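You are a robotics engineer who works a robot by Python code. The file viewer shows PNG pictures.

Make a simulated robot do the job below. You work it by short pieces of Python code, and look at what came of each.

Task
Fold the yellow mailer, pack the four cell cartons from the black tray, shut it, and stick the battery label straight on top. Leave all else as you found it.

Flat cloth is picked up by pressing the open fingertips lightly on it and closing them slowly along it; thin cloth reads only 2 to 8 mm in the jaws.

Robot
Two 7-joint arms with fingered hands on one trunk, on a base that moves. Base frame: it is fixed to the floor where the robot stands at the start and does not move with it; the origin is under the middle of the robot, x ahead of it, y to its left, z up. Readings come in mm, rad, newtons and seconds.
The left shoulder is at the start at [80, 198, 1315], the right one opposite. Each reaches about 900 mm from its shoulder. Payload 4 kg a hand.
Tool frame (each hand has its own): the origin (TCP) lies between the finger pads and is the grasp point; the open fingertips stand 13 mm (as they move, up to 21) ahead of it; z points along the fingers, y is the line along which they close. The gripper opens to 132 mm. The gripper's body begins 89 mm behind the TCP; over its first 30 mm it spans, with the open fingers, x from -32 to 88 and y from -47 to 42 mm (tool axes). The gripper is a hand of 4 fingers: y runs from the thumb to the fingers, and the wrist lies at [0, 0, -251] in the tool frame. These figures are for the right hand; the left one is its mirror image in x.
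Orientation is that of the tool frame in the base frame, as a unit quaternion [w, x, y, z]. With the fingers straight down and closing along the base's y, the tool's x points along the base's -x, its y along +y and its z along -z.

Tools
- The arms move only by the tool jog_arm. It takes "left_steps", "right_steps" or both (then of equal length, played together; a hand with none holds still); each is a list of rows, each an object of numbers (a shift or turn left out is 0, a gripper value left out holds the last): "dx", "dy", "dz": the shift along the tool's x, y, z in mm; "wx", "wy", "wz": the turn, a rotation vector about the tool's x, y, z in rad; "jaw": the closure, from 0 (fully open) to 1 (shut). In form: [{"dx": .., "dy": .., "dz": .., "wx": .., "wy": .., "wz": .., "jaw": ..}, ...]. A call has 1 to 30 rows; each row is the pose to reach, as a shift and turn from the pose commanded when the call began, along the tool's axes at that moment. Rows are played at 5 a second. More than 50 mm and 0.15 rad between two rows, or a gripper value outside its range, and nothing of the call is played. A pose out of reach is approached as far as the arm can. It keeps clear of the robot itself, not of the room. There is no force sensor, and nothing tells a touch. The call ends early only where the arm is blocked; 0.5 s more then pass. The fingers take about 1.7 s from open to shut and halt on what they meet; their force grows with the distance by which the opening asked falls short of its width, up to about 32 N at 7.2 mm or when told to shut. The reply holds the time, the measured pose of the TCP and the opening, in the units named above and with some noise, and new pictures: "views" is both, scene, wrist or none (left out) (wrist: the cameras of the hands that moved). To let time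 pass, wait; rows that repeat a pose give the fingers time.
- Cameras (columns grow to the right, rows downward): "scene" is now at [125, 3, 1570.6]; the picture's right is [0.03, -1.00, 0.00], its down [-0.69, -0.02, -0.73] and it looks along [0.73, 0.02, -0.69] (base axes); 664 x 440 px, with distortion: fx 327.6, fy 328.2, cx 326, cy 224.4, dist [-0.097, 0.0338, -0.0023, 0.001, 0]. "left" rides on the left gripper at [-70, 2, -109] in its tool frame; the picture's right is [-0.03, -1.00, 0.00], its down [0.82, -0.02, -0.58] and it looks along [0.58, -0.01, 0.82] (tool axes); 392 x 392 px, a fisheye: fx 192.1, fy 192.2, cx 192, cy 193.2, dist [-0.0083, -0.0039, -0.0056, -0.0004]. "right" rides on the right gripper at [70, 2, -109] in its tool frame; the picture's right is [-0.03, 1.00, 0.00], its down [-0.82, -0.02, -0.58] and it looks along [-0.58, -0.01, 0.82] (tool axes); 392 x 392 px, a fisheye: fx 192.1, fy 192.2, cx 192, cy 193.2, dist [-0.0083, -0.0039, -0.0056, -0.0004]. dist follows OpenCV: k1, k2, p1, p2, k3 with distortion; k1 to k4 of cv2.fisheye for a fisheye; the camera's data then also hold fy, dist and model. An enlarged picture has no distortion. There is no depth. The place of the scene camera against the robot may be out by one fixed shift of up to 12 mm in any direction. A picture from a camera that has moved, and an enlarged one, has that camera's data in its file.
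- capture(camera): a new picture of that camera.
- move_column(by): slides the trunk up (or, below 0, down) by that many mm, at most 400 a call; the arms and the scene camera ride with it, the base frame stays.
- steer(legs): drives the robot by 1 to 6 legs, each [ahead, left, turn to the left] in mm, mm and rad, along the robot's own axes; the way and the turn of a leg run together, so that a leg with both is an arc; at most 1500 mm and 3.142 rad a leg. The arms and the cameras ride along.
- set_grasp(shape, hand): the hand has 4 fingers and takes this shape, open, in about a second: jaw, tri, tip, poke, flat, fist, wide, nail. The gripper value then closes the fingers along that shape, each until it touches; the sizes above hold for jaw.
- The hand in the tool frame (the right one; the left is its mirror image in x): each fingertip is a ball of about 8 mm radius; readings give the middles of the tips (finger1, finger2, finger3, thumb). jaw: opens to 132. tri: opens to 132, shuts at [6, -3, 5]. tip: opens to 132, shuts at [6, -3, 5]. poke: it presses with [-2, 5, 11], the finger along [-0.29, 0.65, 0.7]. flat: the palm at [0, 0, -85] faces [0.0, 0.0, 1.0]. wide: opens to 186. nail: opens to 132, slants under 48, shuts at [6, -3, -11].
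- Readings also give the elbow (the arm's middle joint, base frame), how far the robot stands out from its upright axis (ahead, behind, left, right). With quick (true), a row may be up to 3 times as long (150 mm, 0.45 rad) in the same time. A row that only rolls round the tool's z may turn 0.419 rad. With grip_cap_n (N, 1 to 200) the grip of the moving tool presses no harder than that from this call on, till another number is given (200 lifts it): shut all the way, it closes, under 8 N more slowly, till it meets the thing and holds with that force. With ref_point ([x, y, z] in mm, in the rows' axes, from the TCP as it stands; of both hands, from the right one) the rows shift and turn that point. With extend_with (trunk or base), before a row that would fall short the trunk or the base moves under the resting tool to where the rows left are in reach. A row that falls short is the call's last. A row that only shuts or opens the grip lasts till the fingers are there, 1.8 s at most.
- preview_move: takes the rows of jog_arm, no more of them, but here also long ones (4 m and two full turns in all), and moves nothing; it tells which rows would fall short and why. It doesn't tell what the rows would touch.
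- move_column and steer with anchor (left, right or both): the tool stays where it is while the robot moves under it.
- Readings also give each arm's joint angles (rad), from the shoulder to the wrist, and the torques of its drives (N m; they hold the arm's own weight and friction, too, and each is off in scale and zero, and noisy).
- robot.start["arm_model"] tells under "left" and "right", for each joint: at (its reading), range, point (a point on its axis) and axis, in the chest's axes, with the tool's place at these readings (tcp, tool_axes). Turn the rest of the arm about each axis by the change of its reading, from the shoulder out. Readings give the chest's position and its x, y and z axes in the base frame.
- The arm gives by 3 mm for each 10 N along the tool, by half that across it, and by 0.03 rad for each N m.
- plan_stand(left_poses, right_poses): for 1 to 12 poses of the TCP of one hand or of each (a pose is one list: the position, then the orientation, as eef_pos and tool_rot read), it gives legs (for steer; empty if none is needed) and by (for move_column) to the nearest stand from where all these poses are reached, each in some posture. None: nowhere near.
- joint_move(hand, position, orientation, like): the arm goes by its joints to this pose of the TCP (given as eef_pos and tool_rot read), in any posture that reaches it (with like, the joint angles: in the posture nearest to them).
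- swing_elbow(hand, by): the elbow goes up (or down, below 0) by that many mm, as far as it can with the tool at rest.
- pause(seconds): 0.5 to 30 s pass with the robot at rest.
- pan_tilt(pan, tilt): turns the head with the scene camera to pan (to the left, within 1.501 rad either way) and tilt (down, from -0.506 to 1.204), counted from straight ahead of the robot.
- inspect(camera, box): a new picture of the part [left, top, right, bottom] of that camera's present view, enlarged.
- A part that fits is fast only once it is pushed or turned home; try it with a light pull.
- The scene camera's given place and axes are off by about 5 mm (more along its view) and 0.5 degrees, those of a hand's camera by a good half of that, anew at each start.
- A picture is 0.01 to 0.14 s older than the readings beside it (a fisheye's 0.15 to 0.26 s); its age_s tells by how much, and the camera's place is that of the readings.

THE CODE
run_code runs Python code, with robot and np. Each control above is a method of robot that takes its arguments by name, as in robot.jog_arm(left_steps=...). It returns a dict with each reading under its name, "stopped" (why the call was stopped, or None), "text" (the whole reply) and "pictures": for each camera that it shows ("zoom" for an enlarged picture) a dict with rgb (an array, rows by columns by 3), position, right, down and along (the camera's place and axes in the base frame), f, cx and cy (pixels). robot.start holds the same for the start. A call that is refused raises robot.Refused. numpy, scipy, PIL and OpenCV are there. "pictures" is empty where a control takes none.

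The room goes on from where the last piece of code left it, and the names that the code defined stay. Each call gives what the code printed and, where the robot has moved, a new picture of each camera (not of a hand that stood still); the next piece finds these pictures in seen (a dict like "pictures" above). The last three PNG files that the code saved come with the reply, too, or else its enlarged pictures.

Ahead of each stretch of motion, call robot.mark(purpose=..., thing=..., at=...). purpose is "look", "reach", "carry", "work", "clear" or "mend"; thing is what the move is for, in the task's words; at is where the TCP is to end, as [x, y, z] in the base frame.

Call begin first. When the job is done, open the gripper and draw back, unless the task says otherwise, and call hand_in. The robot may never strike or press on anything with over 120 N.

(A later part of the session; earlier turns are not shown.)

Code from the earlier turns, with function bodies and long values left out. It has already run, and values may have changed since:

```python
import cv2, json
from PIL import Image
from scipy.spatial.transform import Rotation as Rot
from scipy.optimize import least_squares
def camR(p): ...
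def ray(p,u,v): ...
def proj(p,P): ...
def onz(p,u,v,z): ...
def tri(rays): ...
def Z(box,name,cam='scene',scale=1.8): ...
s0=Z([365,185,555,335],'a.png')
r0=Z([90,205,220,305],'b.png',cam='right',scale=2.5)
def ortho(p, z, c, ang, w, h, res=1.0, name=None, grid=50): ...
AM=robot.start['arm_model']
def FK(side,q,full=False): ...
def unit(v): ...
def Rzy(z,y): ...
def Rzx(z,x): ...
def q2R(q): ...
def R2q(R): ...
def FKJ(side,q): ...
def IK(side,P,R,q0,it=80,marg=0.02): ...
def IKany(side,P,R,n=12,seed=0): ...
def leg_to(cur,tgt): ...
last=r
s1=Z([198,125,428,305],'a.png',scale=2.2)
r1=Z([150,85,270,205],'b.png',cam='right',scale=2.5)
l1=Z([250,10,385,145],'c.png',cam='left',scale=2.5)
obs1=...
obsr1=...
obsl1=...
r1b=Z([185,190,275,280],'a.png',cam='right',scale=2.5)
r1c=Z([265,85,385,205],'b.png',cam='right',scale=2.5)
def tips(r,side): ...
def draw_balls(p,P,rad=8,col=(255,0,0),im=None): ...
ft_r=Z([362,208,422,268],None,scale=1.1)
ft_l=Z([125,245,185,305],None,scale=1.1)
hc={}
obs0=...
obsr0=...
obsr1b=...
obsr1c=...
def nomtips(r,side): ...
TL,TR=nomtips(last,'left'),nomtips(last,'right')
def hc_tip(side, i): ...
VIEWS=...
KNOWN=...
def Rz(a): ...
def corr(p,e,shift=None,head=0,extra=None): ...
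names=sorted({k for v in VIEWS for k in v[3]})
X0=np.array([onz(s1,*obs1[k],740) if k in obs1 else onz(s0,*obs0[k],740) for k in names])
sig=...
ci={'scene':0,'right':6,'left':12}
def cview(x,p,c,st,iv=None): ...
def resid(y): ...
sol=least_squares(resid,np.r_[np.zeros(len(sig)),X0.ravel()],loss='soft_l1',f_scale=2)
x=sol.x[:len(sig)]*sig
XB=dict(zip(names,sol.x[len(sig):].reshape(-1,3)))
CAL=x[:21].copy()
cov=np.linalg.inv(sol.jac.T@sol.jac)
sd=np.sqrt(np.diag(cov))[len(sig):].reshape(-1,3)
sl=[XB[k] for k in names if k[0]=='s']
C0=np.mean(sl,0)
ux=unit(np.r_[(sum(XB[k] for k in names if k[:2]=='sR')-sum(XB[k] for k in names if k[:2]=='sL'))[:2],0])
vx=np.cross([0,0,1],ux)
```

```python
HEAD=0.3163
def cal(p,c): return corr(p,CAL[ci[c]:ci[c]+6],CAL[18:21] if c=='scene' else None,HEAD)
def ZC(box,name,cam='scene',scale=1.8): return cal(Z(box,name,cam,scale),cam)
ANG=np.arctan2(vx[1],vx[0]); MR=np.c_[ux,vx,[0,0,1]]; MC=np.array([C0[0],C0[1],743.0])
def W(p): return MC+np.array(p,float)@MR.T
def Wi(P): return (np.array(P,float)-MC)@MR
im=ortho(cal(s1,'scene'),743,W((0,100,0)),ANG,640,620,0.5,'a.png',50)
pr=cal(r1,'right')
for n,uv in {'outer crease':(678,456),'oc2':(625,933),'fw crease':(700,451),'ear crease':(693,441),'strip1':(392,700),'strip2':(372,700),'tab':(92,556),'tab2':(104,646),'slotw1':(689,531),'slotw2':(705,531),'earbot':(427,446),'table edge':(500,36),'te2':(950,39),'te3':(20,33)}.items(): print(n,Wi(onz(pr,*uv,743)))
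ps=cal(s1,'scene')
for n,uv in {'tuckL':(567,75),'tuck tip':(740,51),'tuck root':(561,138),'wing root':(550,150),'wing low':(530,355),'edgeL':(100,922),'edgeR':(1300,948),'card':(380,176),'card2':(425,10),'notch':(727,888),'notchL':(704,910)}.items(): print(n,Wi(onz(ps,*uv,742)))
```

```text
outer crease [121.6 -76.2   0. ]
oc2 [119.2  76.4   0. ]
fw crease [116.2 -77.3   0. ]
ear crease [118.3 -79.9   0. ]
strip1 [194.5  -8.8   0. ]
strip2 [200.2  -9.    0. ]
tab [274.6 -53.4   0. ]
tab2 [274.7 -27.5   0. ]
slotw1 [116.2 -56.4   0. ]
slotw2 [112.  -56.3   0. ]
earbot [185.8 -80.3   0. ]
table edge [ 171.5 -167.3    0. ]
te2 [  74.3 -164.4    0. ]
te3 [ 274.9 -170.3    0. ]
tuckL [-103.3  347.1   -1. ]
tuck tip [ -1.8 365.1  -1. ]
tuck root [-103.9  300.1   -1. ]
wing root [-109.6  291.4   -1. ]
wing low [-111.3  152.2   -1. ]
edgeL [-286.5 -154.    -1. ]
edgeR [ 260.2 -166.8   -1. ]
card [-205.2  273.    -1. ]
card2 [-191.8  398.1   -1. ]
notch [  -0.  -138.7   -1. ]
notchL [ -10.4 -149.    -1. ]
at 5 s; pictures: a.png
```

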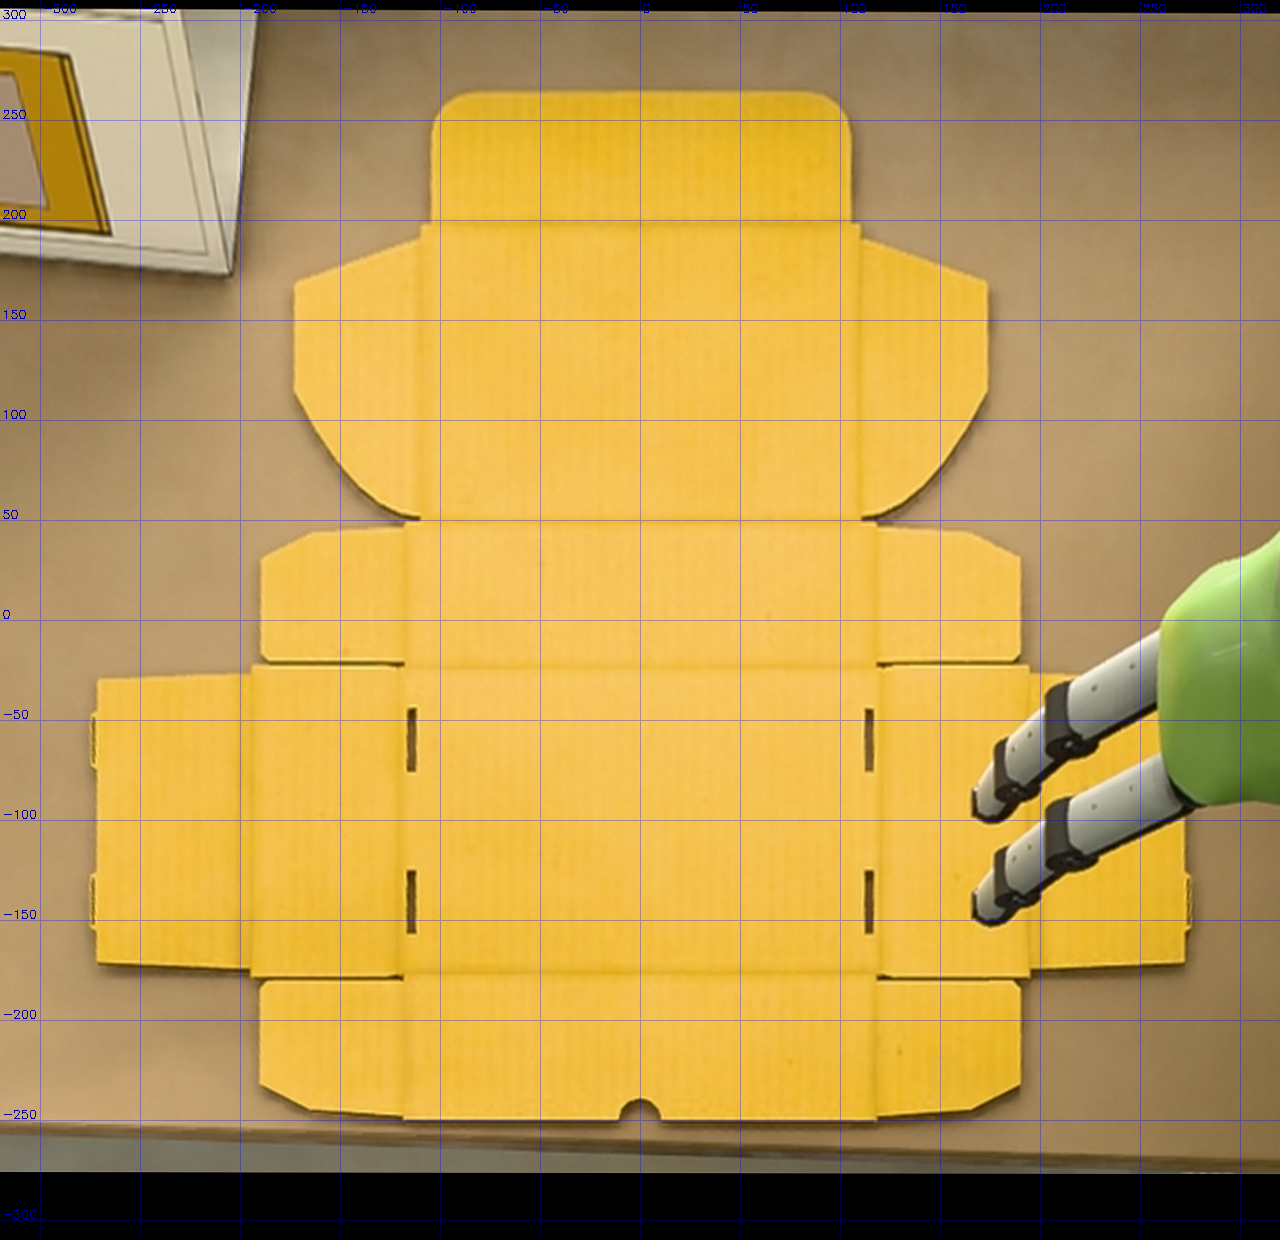

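```python
from scipy.spatial.transform import Slerp
from scipy.interpolate import PchipInterpolator
ST=dict(last)
def pose(side,r=None):
    r=r or ST; return np.array(r[side+'_eef_pos'],float),q2R(r[side+'_tool_rot'])
# ---- analytic IK in the chest frame
_k={}
for s in('left','right'):
    P,Rt,J,pts=FKJ(s,np.zeros(7)); _k[s]=dict(R0=Rt,ax=(J[3:]/250).T,sh=pts[1])
def AIK(side,P,R,phis=np.radians(np.arange(0,200,4))):
    k=_k[side]; rg=np.array(AM[side]['range']); Wp=P-251.3*R[:,2]-k['sh']; out=[]
    yaw=np.arctan2(Wp[1],Wp[0]); rho=np.hypot(Wp[0],Wp[1]); sg=1 if side=='left' else -1
    if abs(yaw)>1.86: return out
    L1=168;L2=np.hypot(36.2,168);o2=np.arctan2(36.2,168)
    a5,a6,a7=k['ax'][4:]
    for ph in phis:
        x=rho-(-36*np.cos(ph)+305.1*np.sin(ph)); z=Wp[2]-(-36*np.sin(ph)-305.1*np.cos(ph))
        c=(x*x+z*z-L1**2-L2**2)/(2*L1*L2)
        if abs(c)>1: continue
        for e in(np.arccos(c),-np.arccos(c)):
            q3=e-o2; q2=np.arctan2(x,-z)-np.arctan2(L2*np.sin(e),L1+L2*np.cos(e)); q4=ph-q2-q3
            if not(rg[1,0]<q2<rg[1,1] and rg[2,0]<q3<rg[2,1] and rg[3,0]<q4<rg[3,1]): continue
            Rf=Rz(yaw)@Rot.from_rotvec([0,-ph,0]).as_matrix(); Q=Rf.T@R@k['R0'].T
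            cb=a5@Q@a7*np.sign(a5@a7); c6=(cb-.25)/.75
            if c6<np.cos(2.86): continue
            for q6 in(np.arccos(min(c6,1)),-np.arccos(min(c6,1))):
                R6=Rot.from_rotvec(unit(a6)*q6).as_matrix(); u=R6@a7; v=Q@a7
                u=u-a5*(u@a5); v=v-a5*(v@a5); q5=np.arctan2(a5@np.cross(u,v),u@v)
                R7=(Rot.from_rotvec(a5*q5).as_matrix()@R6).T@Q; q7=Rot.from_matrix(R7).as_rotvec()@a7
                if abs(q5)<2.86 and abs(q7)<3.0: out.append([sg*yaw,q2,q3,q4,q5,q6,q7])
    return np.array(out)
def chest(r=None,dz=0,dxy=(0,0)):
    r=r or ST; R=Rz(HEAD); return np.array(r['chest position'])+R@np.array([dxy[0],dxy[1],dz]),R
def reach(side,P,R,dz=0,dxy=(0,0)):
    c,Rc=chest(dz=dz,dxy=dxy); return AIK(side,Rc.T@(P-c),Rc.T@R)
def rs(side,P,R,dz=0,dxy=(0,0)):
    q=reach(side,P,R,dz,dxy); o=[]
    for sg in(1,-1):
        a=q[q[:,5]*sg>0] if len(q) else []
        o.append('none' if len(a)==0 else 'n%d q1 %.1f q5 %.1f..%.1f q6 %.1f..%.1f q7 %.1f..%.1f'%(len(a),a[0,0],a[:,4].min(),a[:,4].max(),a[:,5].min(),a[:,5].max(),a[:,6].min(),a[:,6].max()))
    return ' | '.join(o)
for s in('left','right'): print(s,ST[s+'_joint angles'],rs(s,*pose(s)),Wi(pose(s)[0]))
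print(Wi(ST['chest position']))
def MRzx(z,x): return MR@Rzx(z,x)
def MRzy(z,y): return MR@Rzy(z,y)
T={'L hold':('left',(0,-10,20),MRzx((.8,.1,-.6),(0,0,-1))),
'R front':('right',(60,-135,10),MRzx((0,.3,-.95),(1,0,0))),'R front b':('right',(60,-135,10),MRzx((0,.3,-.95),(-1,0,0))),
'R front up':('right',(60,-40,60),MRzx((0,0,-1),(1,0,0))),'R front up b':('right',(60,-40,60),MRzx((0,0,-1),(-1,0,0))),
'R wing':('right',(160,230,10),MRzx((-.3,.2,-.93),(.5,.8,0))),'R wing b':('right',(160,230,10),MRzx((-.3,.2,-.93),(-.5,-.8,0))),
'R wing45':('right',(160,230,20),MRzx((-.6,.45,-.65),(.5,.8,0))),'R wing45 b':('right',(160,230,20),MRzx((-.6,.45,-.65),(-.5,-.8,0))),
'R side':('right',(255,0,10),MRzx((-.3,0,-.95),(0,1,0))),'R side b':('right',(255,0,10),MRzx((-.3,0,-.95),(0,-1,0))),
'R over':('right',(110,0,150),MRzx((0,0,-1),(0,1,0))),'R over b':('right',(110,0,150),MRzx((0,0,-1),(0,-1,0))),
'L side':('left',(-255,0,10),MRzx((.3,0,-.95),(0,1,0))),'L side b':('left',(-255,0,10),MRzx((.3,0,-.95),(0,-1,0)))}
for dz in(0,-80,-150):
    print('dz',dz)
    for k,(s,p,R) in T.items(): print('  ',k,rs(s,W(p),R,dz))
```

```text
left [0.74, -0.693, 1.183, 1.559, 1.883, 2.82, 2.714] n2 q1 0.7 q5 2.0..2.1 q6 2.6..2.7 q7 2.8..2.9 | n3 q1 0.7 q5 0.9..1.2 q6 -2.7..-2.4 q7 1.8..2.0 [-358.1 -163.   169.1]
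right [-0.079, -1.04, 1.639, 1.461, 1.847, 2.861, 0.354] none | none [ 211.6 -113.3  228.3]
[  35.8 -458.   571.4]
dz 0
   L hold n7 q1 0.1 q5 -2.8..-2.6 q6 1.5..1.8 q7 2.3..2.5 | n7 q1 0.1 q5 1.4..1.5 q6 -1.8..-1.5 q7 0.0..0.5
   R front n6 q1 -0.8 q5 2.4..2.5 q6 1.3..1.8 q7 0.3..0.5 | n6 q1 -0.8 q5 0.1..0.3 q6 -1.8..-1.3 q7 -1.9..-1.8
   R front b n6 q1 -0.8 q5 2.4..2.5 q6 1.3..1.8 q7 -2.9..-2.6 | n6 q1 -0.8 q5 0.1..0.3 q6 -1.8..-1.3 q7 1.3..1.3
   R front up n7 q1 -0.5 q5 2.2..2.6 q6 1.8..2.4 q7 -0.4..-0.1 | n7 q1 -0.5 q5 0.5..0.9 q6 -2.4..-1.8 q7 -2.1..-1.7
   R front up b n5 q1 -0.5 q5 2.2..2.5 q6 2.0..2.4 q7 2.7..3.0 | n7 q1 -0.5 q5 0.5..0.9 q6 -2.4..-1.8 q7 1.0..1.4
   R wing none | none
   R wing b none | none
   R wing45 n3 q1 0.2 q5 -2.5..-2.4 q6 1.0..1.1 q7 -2.0..-1.9 | n3 q1 0.2 q5 1.3..1.3 q6 -1.1..-1.0 q7 1.6..1.8
   R wing45 b n3 q1 0.2 q5 -2.5..-2.4 q6 1.0..1.1 q7 1.1..1.2 | n3 q1 0.2 q5 1.3..1.3 q6 -1.1..-1.0 q7 -1.5..-1.3
   R side n4 q1 0.3 q5 2.7..2.8 q6 1.9..2.2 q7 -2.5..-2.4 | n7 q1 0.3 q5 0.8..1.1 q6 -2.2..-1.6 q7 1.7..2.1
   R side b n4 q1 0.3 q5 2.7..2.8 q6 1.9..2.2 q7 0.6..0.7 | n7 q1 0.3 q5 0.8..1.1 q6 -2.2..-1.6 q7 -1.4..-1.0
   R over n5 q1 -0.3 q5 2.0..2.4 q6 2.2..2.7 q7 -2.4..-2.0 | n4 q1 -0.3 q5 0.8..1.0 q6 -2.6..-2.2 q7 2.6..2.9
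   R over b n5 q1 -0.3 q5 2.0..2.4 q6 2.2..2.7 q7 0.7..1.1 | n5 q1 -0.3 q5 0.8..1.2 q6 -2.7..-2.2 q7 -0.5..-0.1
   L side n5 q1 0.4 q5 2.6..2.8 q6 1.8..2.3 q7 0.4..0.5 | n7 q1 0.4 q5 0.8..1.1 q6 -2.3..-1.7 q7 -1.6..-1.1
   L side b n5 q1 0.4 q5 2.6..2.8 q6 1.8..2.3 q7 -2.8..-2.6 | n7 q1 0.4 q5 0.8..1.1 q6 -2.3..-1.7 q7 1.6..2.0
dz -80
   L hold n6 q1 0.1 q5 -2.8..-2.7 q6 1.6..1.9 q7 2.4..2.6 | n7 q1 0.1 q5 1.5..1.6 q6 -2.0..-1.6 q7 0.2..0.7
   R front n6 q1 -0.8 q5 2.2..2.4 q6 1.7..2.2 q7 -0.0..0.3 | n6 q1 -0.8 q5 0.3..0.5 q6 -2.2..-1.7 q7 -1.8..-1.7
   R front b n3 q1 -0.8 q5 2.3..2.4 q6 1.7..1.9 q7 -2.9..-2.8 | n6 q1 -0.8 q5 0.3..0.5 q6 -2.2..-1.7 q7 1.3..1.5
   R front up n5 q1 -0.5 q5 2.0..2.4 q6 2.2..2.7 q7 -0.7..-0.3 | n5 q1 -0.5 q5 0.8..1.2 q6 -2.7..-2.2 q7 -1.9..-1.5
   R front up b n5 q1 -0.5 q5 2.0..2.4 q6 2.2..2.7 q7 2.4..2.9 | n5 q1 -0.5 q5 0.8..1.2 q6 -2.7..-2.2 q7 1.2..1.7
   R wing none | n4 q1 0.0 q5 0.7..0.8 q6 -1.7..-1.4 q7 2.4..2.6
   R wing b none | n4 q1 0.0 q5 0.7..0.8 q6 -1.7..-1.4 q7 -0.7..-0.5
   R wing45 n4 q1 0.2 q5 -2.7..-2.6 q6 1.2..1.4 q7 -1.8..-1.7 | n4 q1 0.2 q5 1.2..1.2 q6 -1.4..-1.2 q7 2.0..2.2
   R wing45 b n4 q1 0.2 q5 -2.7..-2.6 q6 1.2..1.4 q7 1.3..1.4 | n4 q1 0.2 q5 1.2..1.2 q6 -1.4..-1.2 q7 -1.2..-0.9
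   R side n7 q1 0.3 q5 2.3..2.8 q6 2.0..2.7 q7 -2.8..-2.5 | n7 q1 0.3 q5 0.9..1.5 q6 -2.7..-2.0 q7 2.0..2.6
   R side b n7 q1 0.3 q5 2.3..2.8 q6 2.0..2.7 q7 0.3..0.7 | n7 q1 0.3 q5 0.9..1.5 q6 -2.7..-2.0 q7 -1.2..-0.5
   R over n1 q1 -0.3 q5 2.0..2.0 q6 2.7..2.7 q7 -2.4..-2.4 | none
   R over b n1 q1 -0.3 q5 2.0..2.0 q6 2.7..2.7 q7 0.7..0.7 | n1 q1 -0.3 q5 1.2..1.2 q6 -2.7..-2.7 q7 -0.1..-0.1
   L side n7 q1 0.4 q5 2.3..2.8 q6 1.9..2.7 q7 0.2..0.5 | n7 q1 0.4 q5 0.9..1.4 q6 -2.7..-1.9 q7 -1.4..-0.8
   L side b n7 q1 0.4 q5 2.3..2.8 q6 1.9..2.7 q7 -3.0..-2.6 | n7 q1 0.4 q5 0.9..1.4 q6 -2.7..-1.9 q7 1.8..2.4
dz -150
   L hold n2 q1 0.1 q5 -2.8..-2.8 q6 1.9..1.9 q7 2.5..2.6 | n7 q1 0.1 q5 1.5..1.8 q6 -2.2..-1.9 q7 0.6..1.1
   R front n6 q1 -0.8 q5 1.8..2.2 q6 2.1..2.7 q7 -0.5..0.1 | n6 q1 -0.8 q5 0.5..0.9 q6 -2.7..-2.1 q7 -1.7..-1.3
   R front b n3 q1 -0.8 q5 1.8..2.0 q6 2.4..2.7 q7 2.7..3.0 | n6 q1 -0.8 q5 0.5..0.9 q6 -2.7..-2.1 q7 1.4..1.8
   R front up n2 q1 -0.5 q5 2.0..2.1 q6 2.6..2.7 q7 -0.7..-0.6 | n2 q1 -0.5 q5 1.0..1.2 q6 -2.7..-2.6 q7 -1.6..-1.5
   R front up b n2 q1 -0.5 q5 2.0..2.1 q6 2.6..2.7 q7 2.4..2.6 | n2 q1 -0.5 q5 1.0..1.2 q6 -2.7..-2.6 q7 1.5..1.7
   R wing n2 q1 0.0 q5 2.8..2.9 q6 1.9..2.0 q7 -1.6..-1.6 | n5 q1 0.0 q5 0.8..0.9 q6 -2.0..-1.6 q7 2.6..2.8
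   R wing b n2 q1 0.0 q5 2.8..2.9 q6 1.9..2.0 q7 1.5..1.6 | n5 q1 0.0 q5 0.8..0.9 q6 -2.0..-1.6 q7 -0.6..-0.3
   R wing45 n5 q1 0.2 q5 -2.9..-2.7 q6 1.3..1.6 q7 -1.8..-1.6 | n7 q1 0.2 q5 1.2..1.2 q6 -1.7..-1.3 q7 2.1..2.5
   R wing45 b n5 q1 0.2 q5 -2.9..-2.7 q6 1.3..1.6 q7 1.4..1.5 | n7 q1 0.2 q5 1.2..1.2 q6 -1.7..-1.3 q7 -1.0..-0.6
   R side n4 q1 0.3 q5 2.3..2.6 q6 2.3..2.7 q7 -2.8..-2.6 | n4 q1 0.3 q5 1.1..1.5 q6 -2.7..-2.3 q7 2.2..2.6
   R side b n4 q1 0.3 q5 2.3..2.6 q6 2.3..2.7 q7 0.3..0.6 | n4 q1 0.3 q5 1.1..1.5 q6 -2.7..-2.3 q7 -0.9..-0.5
   R over none | none
   R over b none | none
   L side n3 q1 0.4 q5 2.3..2.5 q6 2.4..2.7 q7 0.2..0.3 | n3 q1 0.4 q5 1.2..1.4 q6 -2.7..-2.4 q7 -1.0..-0.8
   L side b n3 q1 0.4 q5 2.3..2.5 q6 2.4..2.7 q7 -3.0..-2.8 | n3 q1 0.4 q5 1.2..1.4 q6 -2.7..-2.4 q7 2.1..2.4
at 5 s; pictures: none, as the robot has not moved
```

```python
CMD={}
def upd(r):
    global ST
    for k,v in r.items():
        if k not in('pictures',): ST[k]=v
    return r
def like(side,P,R,sg=-1,frac=.5,dz=0):
    q=reach(side,P,R,dz); q=q[q[:,5]*sg>0]; return [float(v) for v in q[int(len(q)*frac)]]
def show(sides=('left','right')):
    for s in sides:
        P,R=pose(s); o=''
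        if s in CMD: o='err %s rot %s'%(MR.T@(P-CMD[s][0]),np.round(Rot.from_matrix(MR.T@R@CMD[s][1].T@MR).as_rotvec()*1000))
        print(s,'tcp',Wi(P),o,'open',ST[s+'_gripper_width'],'q',np.round(ST[s+'_joint angles'],2).tolist(),'tq',ST[s+'_joint torques'])
        print('   tips',Wi(tips(ST,s)).round(1).tolist())
def jmove(side,P,R,lk):
    r=upd(robot.joint_move(hand=side,position=[float(v) for v in P],orientation=R2q(R),like=lk)); CMD[side]=(np.array(P),R); print('stopped',r['stopped'],'t',r['time_s']); return r
def mark(purpose,thing,P): robot.mark(purpose=purpose,thing=thing,at=[round(float(v),1) for v in P])
RLh=MRzx((.8,0,-.6),(0,0,-1)); PL=W((-80,15,150))
lk=like('left',PL,RLh); print(lk)
mark('reach','yellow mailer: hold its base down',PL)
r=jmove('left',PL,RLh,lk); print(r['text'])
```

```text
[0.29338739133150954, -0.2670788569999959, 1.1179763591391856, 0.7548054096955936, 1.7586191916274005, -2.3070257957218963, 0.6940864944151044]
stopped None t 12.2
time_s: 12.2
left_eef_pos: [781.0, -334.0, 892.8]
left_tool_rot: [0.361, 0.527, 0.723, -0.263]
left_gripper_width: 131.7
left_shape: jaw
left_fingertips: [[-18.2, 74.7, 5.0], [17.4, 73.8, 4.3], [18.0, -73.9, 4.9], [-18.4, -74.6, 4.9]]
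left_joint angles: [0.293, -0.279, 1.15, 0.728, 1.754, -2.304, 0.684]
left_joint torques: [-0.34, 10.55, 16.69, 5.46, 0.83, 0.72, -0.01]
left_elbow: [462.9, -318.4, 1076.0]
right_eef_pos: [747.5, -650.7, 971.2]
right_tool_rot: [-0.001, -0.157, 0.988, -0.001]
right_gripper_width: 131.5
right_shape: jaw
right_fingertips: [[17.4, 73.3, 4.8], [-18.3, 73.7, 5.0], [-17.9, -73.1, 4.8], [18.1, -73.0, 4.8]]
right_joint angles: [-0.079, -1.045, 1.646, 1.461, 1.845, 2.862, 0.353]
right_joint torques: [0.7, 3.56, 8.68, 5.06, -0.11, -0.11, 0.11]
right_elbow: [482.4, -760.7, 1110.9]
trunk travel left (down, up): [-724.0, 116.0]
robot x, y, heading: [364.4, -589.5, 0.32]
stands out: [558.0, 275.0, 371.0, 275.0]
chest position: [366.6, -589.8, 1313.7]
chest axes: [[0.9504, 0.311, -0.0013], [-0.311, 0.9504, -0.0002], [0.0011, 0.0006, 1.0]]
head pan, tilt: [-0.002, 1.1]
at 12 s; pictures: scene, left
```

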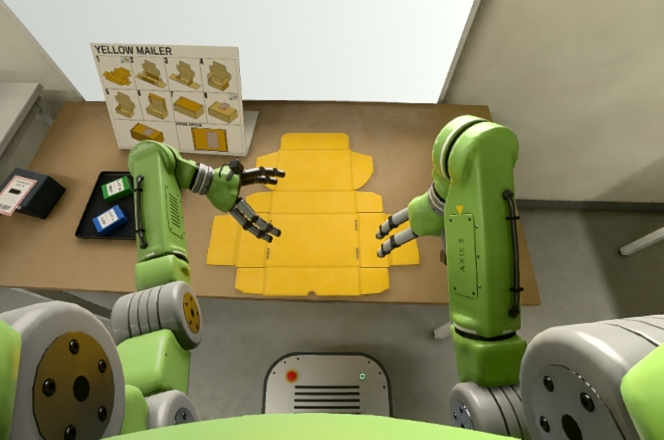

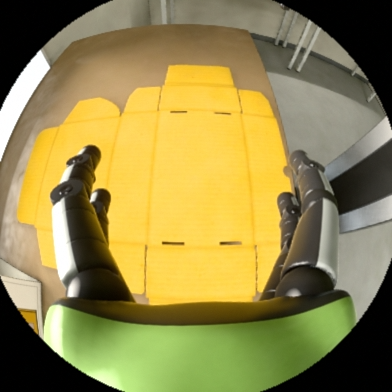

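```python
l2=Z([100,55,300,275],None,cam='left',scale=2.5)
RRf=MRzx((0,.26,-.966),(-1,0,0)); PR=W((80,-150,135))
lk=like('right',PR,RRf); print(lk)
mark('reach','yellow mailer: front wall',PR-[0,0,70])
r=jmove('right',PR,RRf,lk)
r=upd(robot.set_grasp(shape='nail',hand='right'))
r=upd(robot.move_column(by=-70))
for s in CMD: CMD[s]=(CMD[s][0]-[0,0,70],CMD[s][1])
print(r['text']); show()
```

```text
[-0.7582116151378796, -0.7056518329708363, 0.7402651858456045, 1.9899685794386541, 0.6608504542572113, -2.3091022308410554, 1.5411334643075665]
stopped None t 19.3
time_s: 21.5
left_eef_pos: [779.3, -333.4, 822.5]
left_tool_rot: [0.362, 0.527, 0.723, -0.264]
left_gripper_width: 131.7
left_shape: jaw
left_fingertips: [[-18.2, 74.7, 5.0], [17.4, 73.8, 4.3], [18.0, -73.9, 4.9], [-18.4, -74.6, 4.9]]
left_joint angles: [0.293, -0.274, 1.131, 0.752, 1.765, -2.316, 0.7]
left_joint torques: [-0.16, 10.51, 16.8, 5.22, 0.67, 0.85, -0.09]
left_elbow: [466.0, -318.5, 997.5]
right_eef_pos: [670.6, -535.5, 807.7]
right_tool_rot: [0.076, 0.584, 0.801, 0.103]
right_gripper_width: 131.5
right_shape: nail
right_fingertips: [[17.4, 73.3, 4.8], [-18.3, 73.7, 5.0], [-17.9, -73.1, 4.8], [18.1, -73.0, 4.8]]
right_joint angles: [-0.756, -1.152, 1.374, 1.571, 0.459, -1.955, 1.377]
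right_joint torques: [0.5, 2.14, 6.89, 5.29, -0.34, 0.06, 0.07]
right_elbow: [464.4, -823.3, 1019.5]
trunk travel left (down, up): [-651.0, 189.0]
robot x, y, heading: [364.4, -589.5, 0.32]
stands out: [557.0, 275.0, 371.0, 384.0]
chest position: [365.9, -590.4, 1243.5]
chest axes: [[0.9504, 0.311, -0.0011], [-0.311, 0.9504, -0.0002], [0.0009, 0.0006, 1.0]]
head pan, tilt: [-0.002, 1.1]
left tcp [-80.1  15.5  79.5] err [-0.1  0.5 -0.5] rot [-0. -1. -4.] open 131.7 q [0.29, -0.27, 1.13, 0.75, 1.76, -2.32, 0.7] tq [-0.16, 10.51, 16.8, 5.22, 0.67, 0.85, -0.09]
   tips [[-64.9, 90.2, 91.1], [-86.8, 89.3, 63.0], [-87.3, -58.4, 62.2], [-65.5, -59.1, 91.3]]
right tcp [  78.3 -150.5   64.7] err [-1.7 -0.5 -0.3] rot [-6. -1. -4.] open 131.5 q [-0.76, -1.15, 1.37, 1.57, 0.46, -1.96, 1.38] tq [0.5, 2.14, 6.89, 5.29, -0.34, 0.06, 0.07]
   tips [[61.3, -78.3, 78.7], [97.0, -78.0, 78.6], [96.0, -220.0, 41.5], [60.0, -219.8, 41.5]]
at 22 s; pictures: scene, right, left, 033_zoom.png
```

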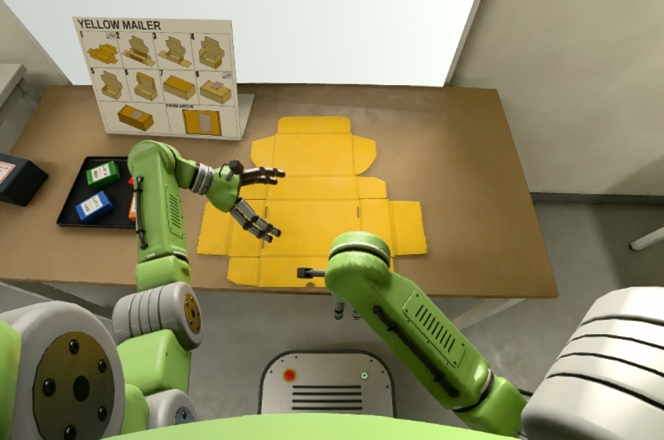

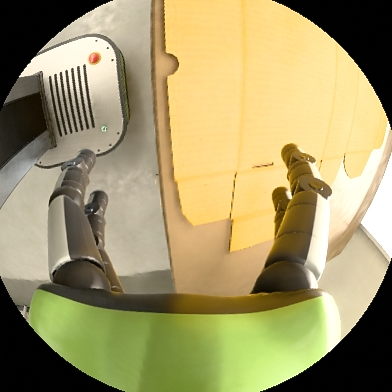

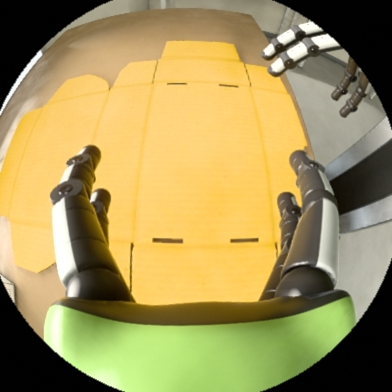

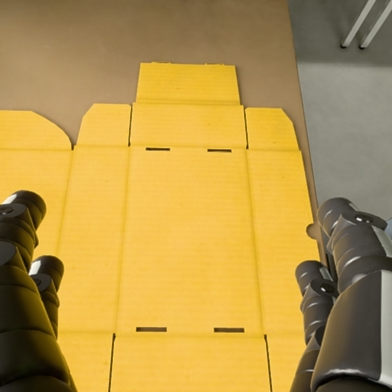

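```python
JAW={'left':0.,'right':0.}
def spline(side,wps,n=None,v=22.,w=0.085,start=None,ease=True):
    # wps: list of (P,R,jaw) in the base frame; smooth path from the commanded pose; v mm, w rad a row
    P0,R0,j0=start or (*CMD[side],JAW[side])
    Ps=[P0];Rs=[R0];js=[j0]
    for p in wps:
        Ps.append(Ps[-1] if p[0] is None else np.array(p[0],float)); Rs.append(Rs[-1] if len(p)<2 or p[1] is None else p[1]); js.append(js[-1] if len(p)<3 or p[2] is None else p[2])
    d=[max(np.linalg.norm(Ps[i+1]-Ps[i])/v,np.linalg.norm(Rot.from_matrix(Rs[i+1]@Rs[i].T).as_rotvec())/w,abs(js[i+1]-js[i])*8,1e-3) for i in range(len(wps))]
    s=np.r_[0,np.cumsum(d)]; n=n or max(2,int(np.ceil(s[-1]*(1.15 if ease else 1))))
    t=np.arange(1,n+1)/n
    if ease: t=0.6*t+0.4*(3*t*t-2*t**3)
    t=np.clip(t*s[-1],0,s[-1])
    Pm=PchipInterpolator(s,np.array(Ps)@MR)(t)@MR.T; Rm=Slerp(s,Rot.from_matrix(Rs))(t).as_matrix(); jm=np.interp(t,s,js)
    return [(Pm[i],Rm[i],float(jm[i])) for i in range(n)]
def rows(side,path,start=None):
    P0,R0=start or CMD[side]; out=[]
    for P,R,j in path:
        d=R0.T@(P-P0); w=Rot.from_matrix(R0.T@R).as_rotvec()
        out.append(dict(dx=float(d[0]),dy=float(d[1]),dz=float(d[2]),wx=float(w[0]),wy=float(w[1]),wz=float(w[2]),jaw=float(np.clip(j,0,1))))
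    return out
def prev(left=None,right=None):
    a={}
    for s,p in(('left',left),('right',right)):
        if p:
            if len(p)>30: p=[p[i] for i in np.round(np.linspace(0,len(p)-1,30)).astype(int)]
            a[s+'_steps']=rows(s,p)
    if len(a)==2 and len(a['left_steps'])!=len(a['right_steps']):
        return ' || '.join(robot.preview_move(**{k:v})['text'] for k,v in a.items())
    return robot.preview_move(**a)['text']
def go(left=None,right=None,**kw):
    ps={s:list(p) for s,p in(('left',left),('right',right)) if p}
    n=max(len(p) for p in ps.values())
    for p in ps.values(): p+= [p[-1]]*(n-len(p))
    nch=int(np.ceil(n/30)); cuts=np.round(np.linspace(0,n,nch+1)).astype(int)
    for a,b in zip(cuts[:-1],cuts[1:]):
        r=upd(robot.jog_arm(**{s+'_steps':rows(s,p[a:b]) for s,p in ps.items()},**kw))
        for s,p in ps.items(): CMD[s]=(p[b-1][0],p[b-1][1]); JAW[s]=p[b-1][2]
        if r['stopped']:
            print('STOPPED:',r['stopped']); print(r['text'])
            for s in ps: CMD[s]=pose(s)
            raise RuntimeError('stopped')
    return r
def jw(op): return 1-op/132.
side_open=Z([255,5,375,125],'a.png',cam='left',scale=2.5); ST_open=dict(ST)
pl=spline('left',[(W((-45,15,34)),None,1.0)],n=10)
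pr=spline('right',[(W((80,-148,18)),None,jw(34))],n=10)
print(prev(pl,pr))
mark('reach','yellow mailer: base and front wall',pr[-1][0])
go(pl,pr); show(); print(ST['right_fingertips'],ST['left_fingertips'])
```

```text
every row is in reach
left fingertips at the last pose, as now bent (base frame): [[865.0, -358.0, 788.0], [858.0, -338.0, 760.0], [717.0, -383.0, 760.0], [724.0, -404.0, 788.0]]
right fingertips at the last pose, as now bent (base frame): [[737.0, -497.0, 775.0], [748.0, -531.0, 775.0], [612.0, -575.0, 737.0], [601.0, -541.0, 737.0]]
left tcp [-44.7  15.3  32.6] err [ 0.3  0.3 -1.4] rot [-1.  0. -5.] open 17.0 q [0.21, -0.25, 1.0, 0.78, 1.64, -2.12, 0.56] tq [-0.16, 9.44, 16.73, 5.83, 0.8, 0.62, 0.0]
   tips [[-29.0, 28.2, 43.7], [-50.2, 28.1, 14.9], [-50.9, 2.4, 14.7], [-29.2, -5.8, 43.6]]
right tcp [  81.  -146.3   19.2] err [1.  1.7 1.2] rot [-6.  1. -1.] open 34.9 q [-0.74, -1.08, 1.27, 1.52, 0.4, -1.83, 1.32] tq [0.35, 1.12, 7.05, 5.75, -0.29, 0.07, 0.13]
   tips [[63.5, -127.4, 36.6], [99.4, -126.6, 37.9], [98.8, -171.9, 25.9], [62.5, -175.3, 21.0]]
[[17.5, 22.6, -12.0], [-18.4, 23.8, -13.1], [-17.8, -23.1, -13.0], [18.4, -27.7, -9.1]] [[-18.3, 12.9, 5.8], [17.4, 12.7, 6.2], [18.0, -13.0, 5.9], [-18.2, -21.1, 5.9]]
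at 24 s; pictures: scene, right, left, a.png
```

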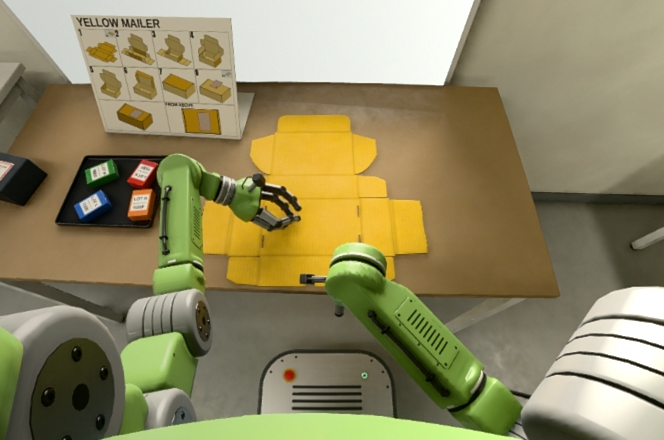

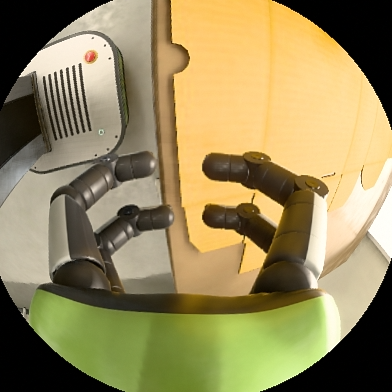

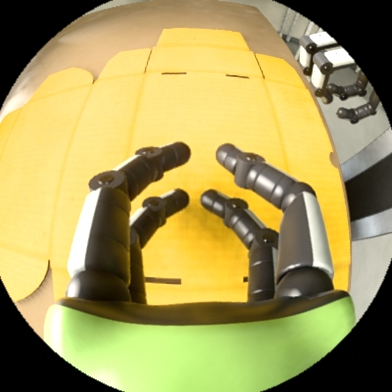

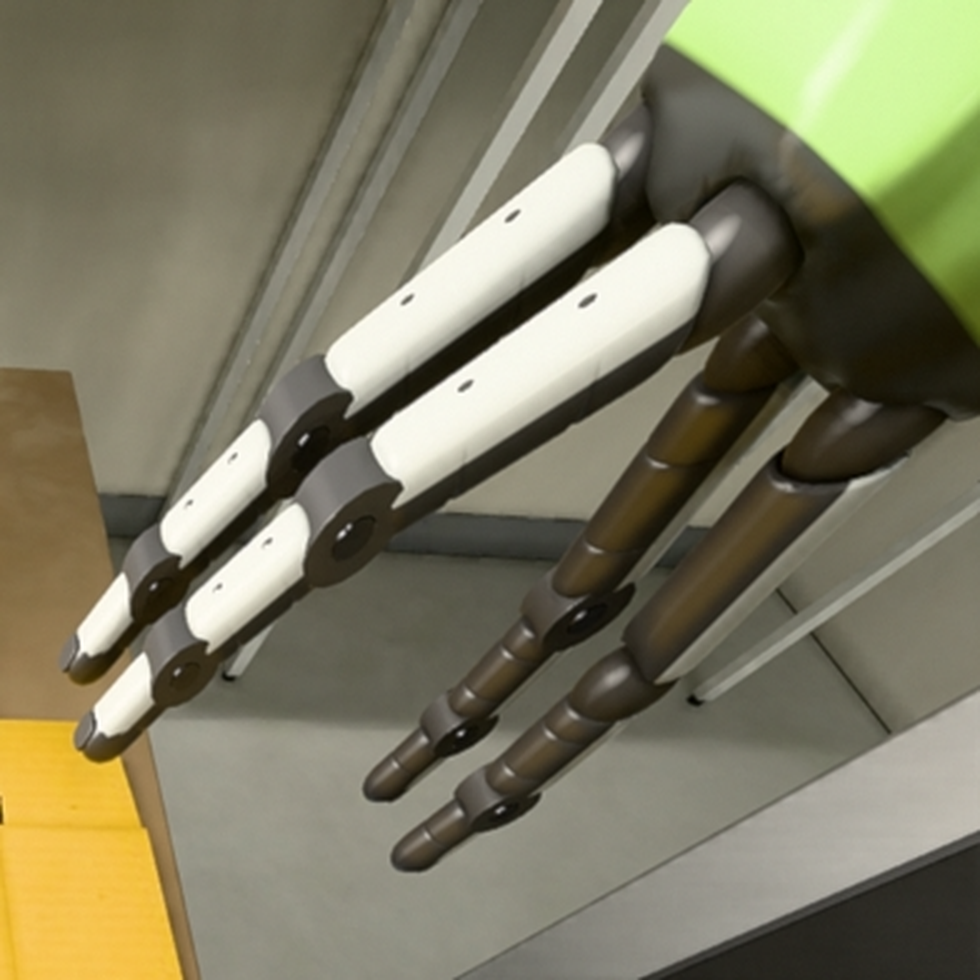

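```python
r=upd(robot.pause(seconds=0.5)); show(); print(ST['right_fingertips'],ST['left_fingertips'])
n1=ZC([305,60,385,140],None,cam='left',scale=2.5); Image.fromarray(draw_balls(n1,tips(ST,'right'))).save('a.png')
n2=ZC([95,135,255,255],None,cam='right',scale=2.5); Image.fromarray(draw_balls(n2,tips(ST,'right'))).save('b.png')
n3=ZC([215,150,325,250],None,scale=1.8); Image.fromarray(draw_balls(n3,tips(ST,'left'))).save('c.png')
ST_n=dict(ST)
```

```text
left tcp [-44.9  15.3  32.7] err [ 0.1  0.3 -1.3] rot [-1. -2. -3.] open 0.2 q [0.21, -0.25, 1.0, 0.78, 1.64, -2.12, 0.56] tq [-0.18, 10.15, 16.61, 5.91, 0.83, 0.6, -0.03]
   tips [[-30.0, 20.8, 43.6], [-50.9, 22.4, 14.9], [-50.0, 8.7, 14.2], [-29.3, 7.8, 44.3]]
right tcp [  80.8 -146.4   18.9] err [0.8 1.6 0.9] rot [-4. -0. -4.] open 32.1 q [-0.74, -1.08, 1.27, 1.52, 0.4, -1.83, 1.32] tq [0.63, 2.04, 7.22, 5.39, -0.26, 0.0, 0.12]
   tips [[63.0, -124.4, 36.4], [98.9, -126.2, 35.9], [98.2, -172.0, 23.2], [63.3, -173.6, 22.6]]
[[17.9, 25.7, -11.3], [-18.0, 24.0, -11.2], [-17.5, -23.6, -10.7], [17.4, -25.4, -10.5]] [[-17.6, 5.5, 5.4], [17.9, 7.1, 5.8], [17.9, -6.6, 7.0], [-18.6, -7.5, 5.6]]
at 25 s; pictures: scene, left, a.png, b.png, c.png
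```

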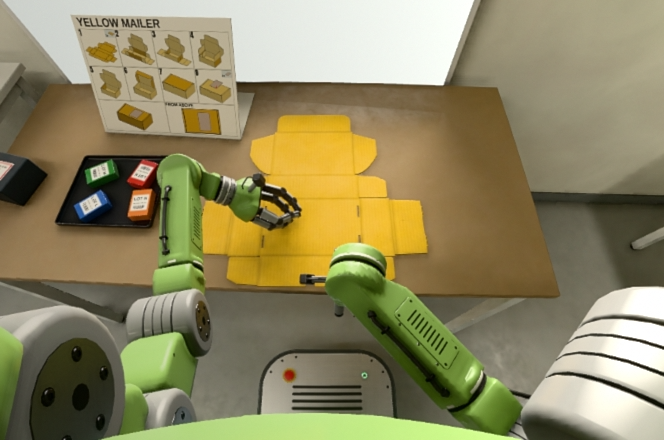

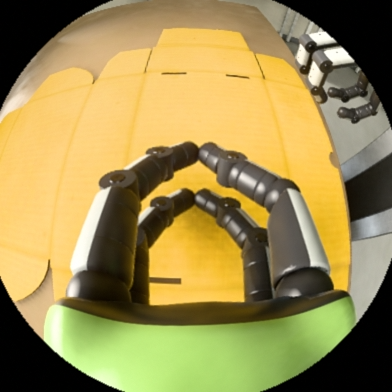

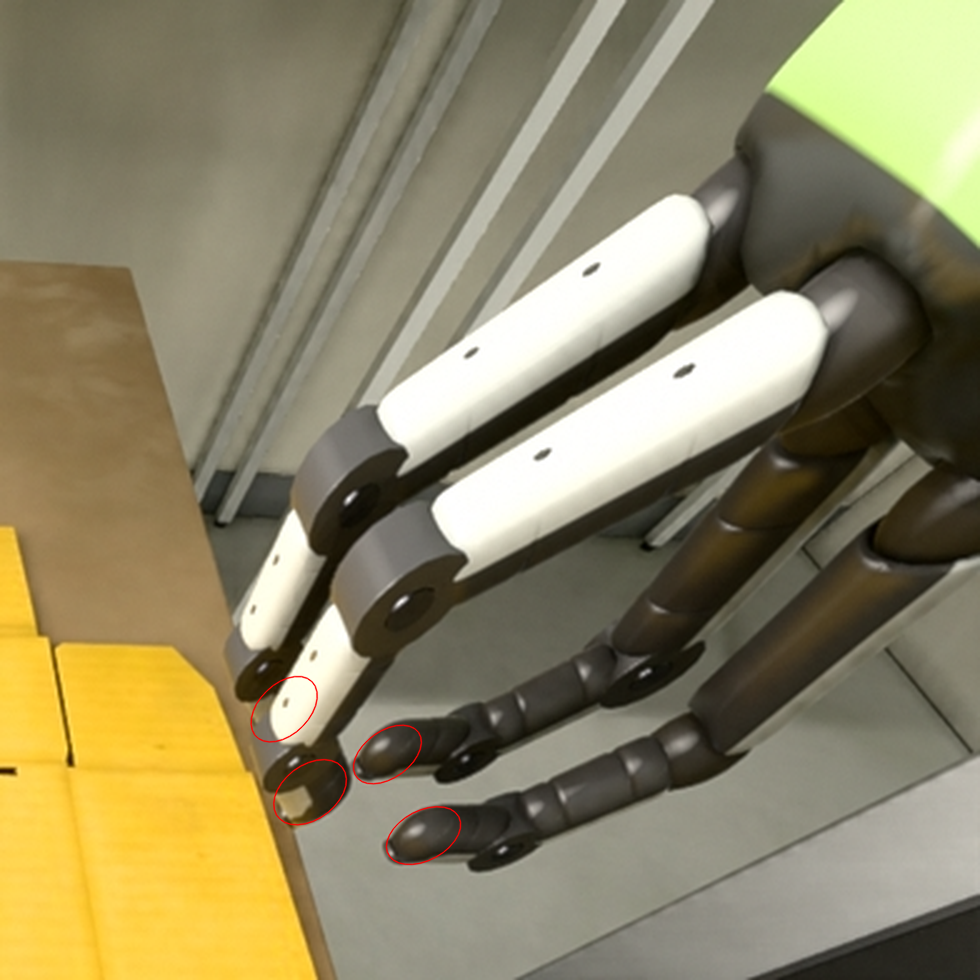

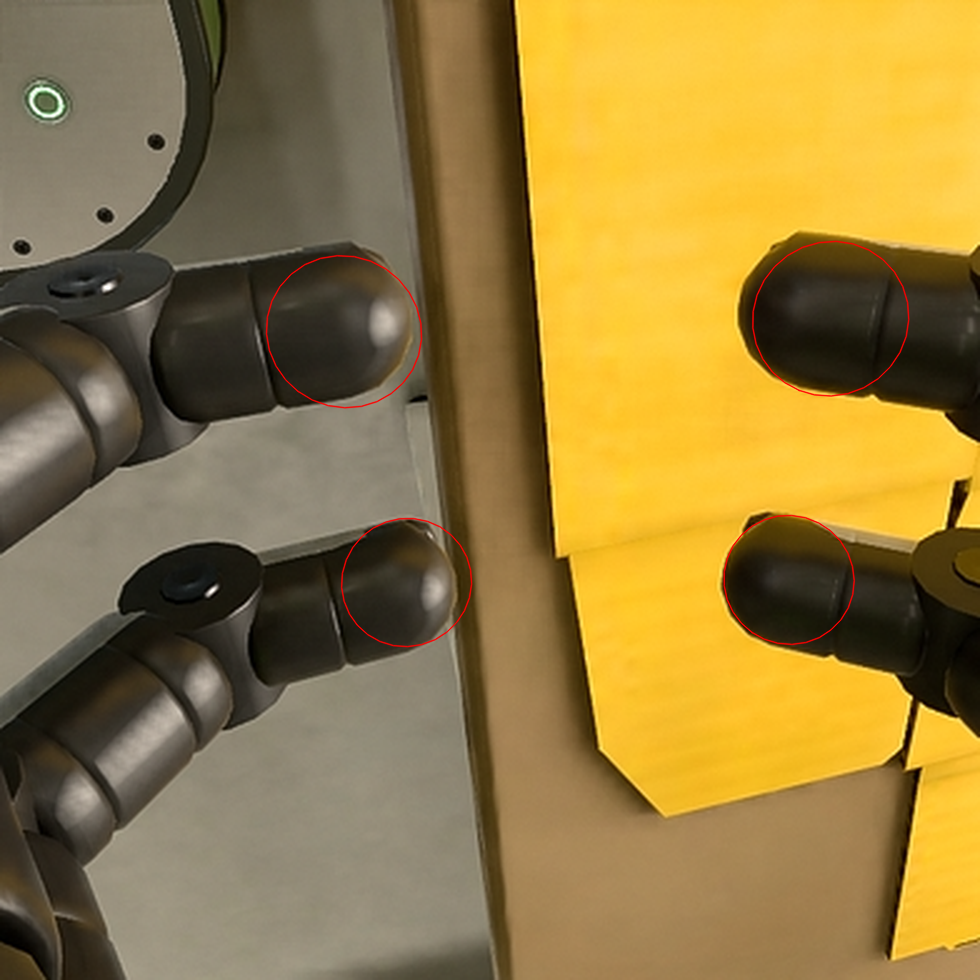

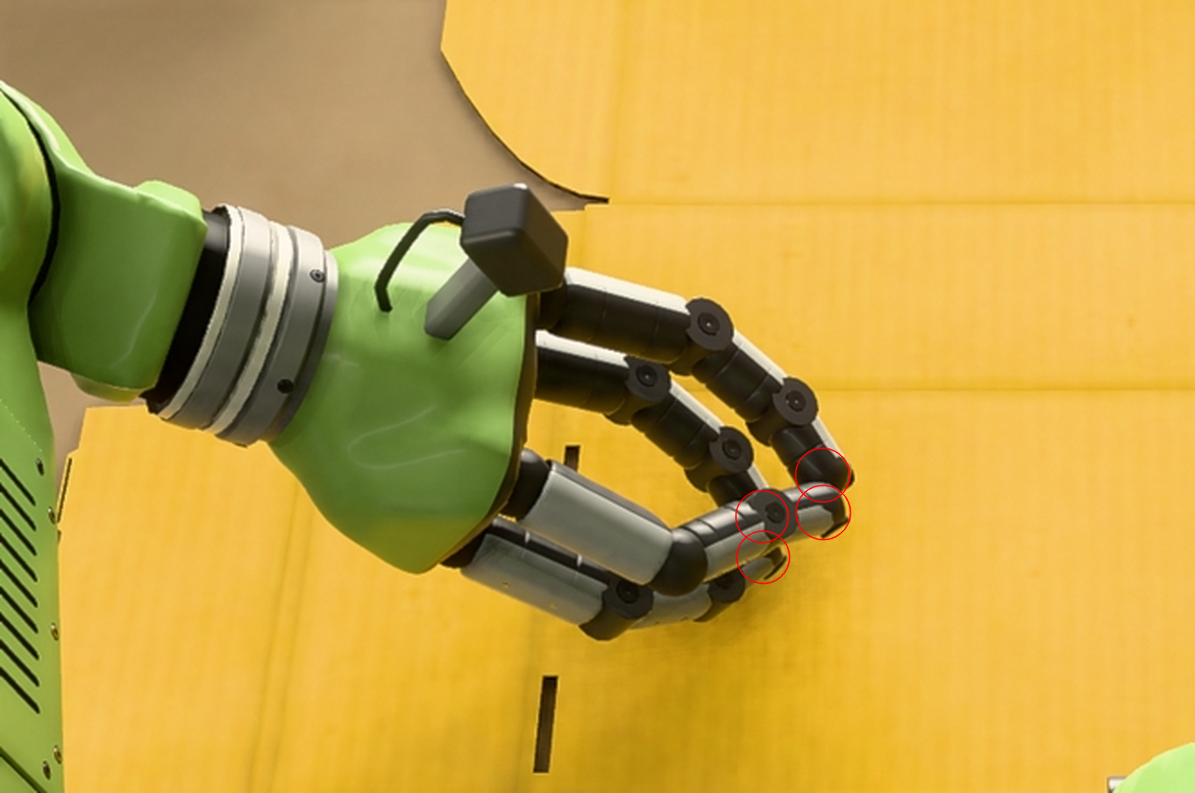

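```python
def ontool(p,uv,side,xv,r=None):
    P,R=pose(side,r); o,d=ray(p,*uv); o=R.T@(o-P); d=R.T@d; return o+d*(xv-o[0])/d[0]
def intool(X,side,r=None):
    P,R=pose(side,r); return R.T@(X-P)
print('right nail hubs',ontool(n2,(85,285),'right',27),ontool(n2,(190,587),'right',-9))
print(intool(tri([ray(n2,85,285),ray(n1,505,852)])[0],'right'),intool(tri([ray(n2,190,587),ray(n1,465,765)])[0],'right'))
for uv in[(410,607),(352,505),(645,675),(285,765),(260,672),(505,852),(465,765)]: print(uv,ontool(n1,uv,'right',27),ontool(n1,uv,'right',-9))
print('left shut hubs')
for uv in[(708,323),(796,401),(773,513)]: print(ontool(n3,uv,'left',-27))
for uv in[(647,376),(731,449),(626,593)]: print(ontool(n3,uv,'left',9))
so=cal(side_open,'left')
print('open',[ontool(so,uv,'right',xv,ST_open) for uv,xv in[((348,535),27),((180,675),27),((305,440),-9),((153,587),-9),((590,617),-9),((452,738),-9)]])
n4=ZC([130,140,175,185],'a.png',cam='right',scale=2.2)
n5=ZC([325,80,365,125],'b.png',cam='left',scale=2.2)
for uv in[(520,100),(553,556),(412,100),(460,556),(395,100)]: print(Wi(onz(n2,*uv,743)))
```

```text
right nail hubs [ 27.  -47.  -18.2] [ -9.  -45.5 -20.7]
[ 25.9 -46.9 -17.7] [-12.  -47.  -17.7]
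(410, 607) [ 27.   59.8 -51.2] [ -9.   26.1 -42. ]
(352, 505) [ 27.   88.1 -58.2] [ -9.   61.5 -50.7]
(645, 675) [ 27.   -6.2 -57.6] [ -9.  -56.4 -50. ]
(285, 765) [ 27.   50.  -19.8] [-9.  13.9 -2.7]
(260, 672) [ 27.   77.7 -33.9] [ -9.   48.5 -20.4]
(505, 852) [ 27.  -43.5 -18.7] [  -9.  -103.    -1.2]
(465, 765) [ 27.    4.8 -32.9] [ -9.  -42.6 -19.1]
left shut hubs
[-27.   36.  -40.9]
[-27.   20.7 -10.3]
[-27.  -18.5 -15.9]
[  9.   35.8 -41.1]
[  9.   20.9 -11.1]
[  9.  -37.4 -42. ]
open [array([ 27. ,  63.5, -49.4]), array([ 27. ,  75.5, -17.9]), array([ -9. ,  64.9, -50.1]), array([ -9. ,  77.3, -18.4]), array([ -9. , -53.6, -49. ]), array([ -9. , -60. , -15.4])]
[  47.7 -149.     0. ]
[ 118.1 -149.4    0. ]
[  46.4 -161.7    0. ]
[ 114.6 -163.8    0. ]
[  46.2 -163.6    0. ]
at 25 s; pictures: a.png, b.png
```

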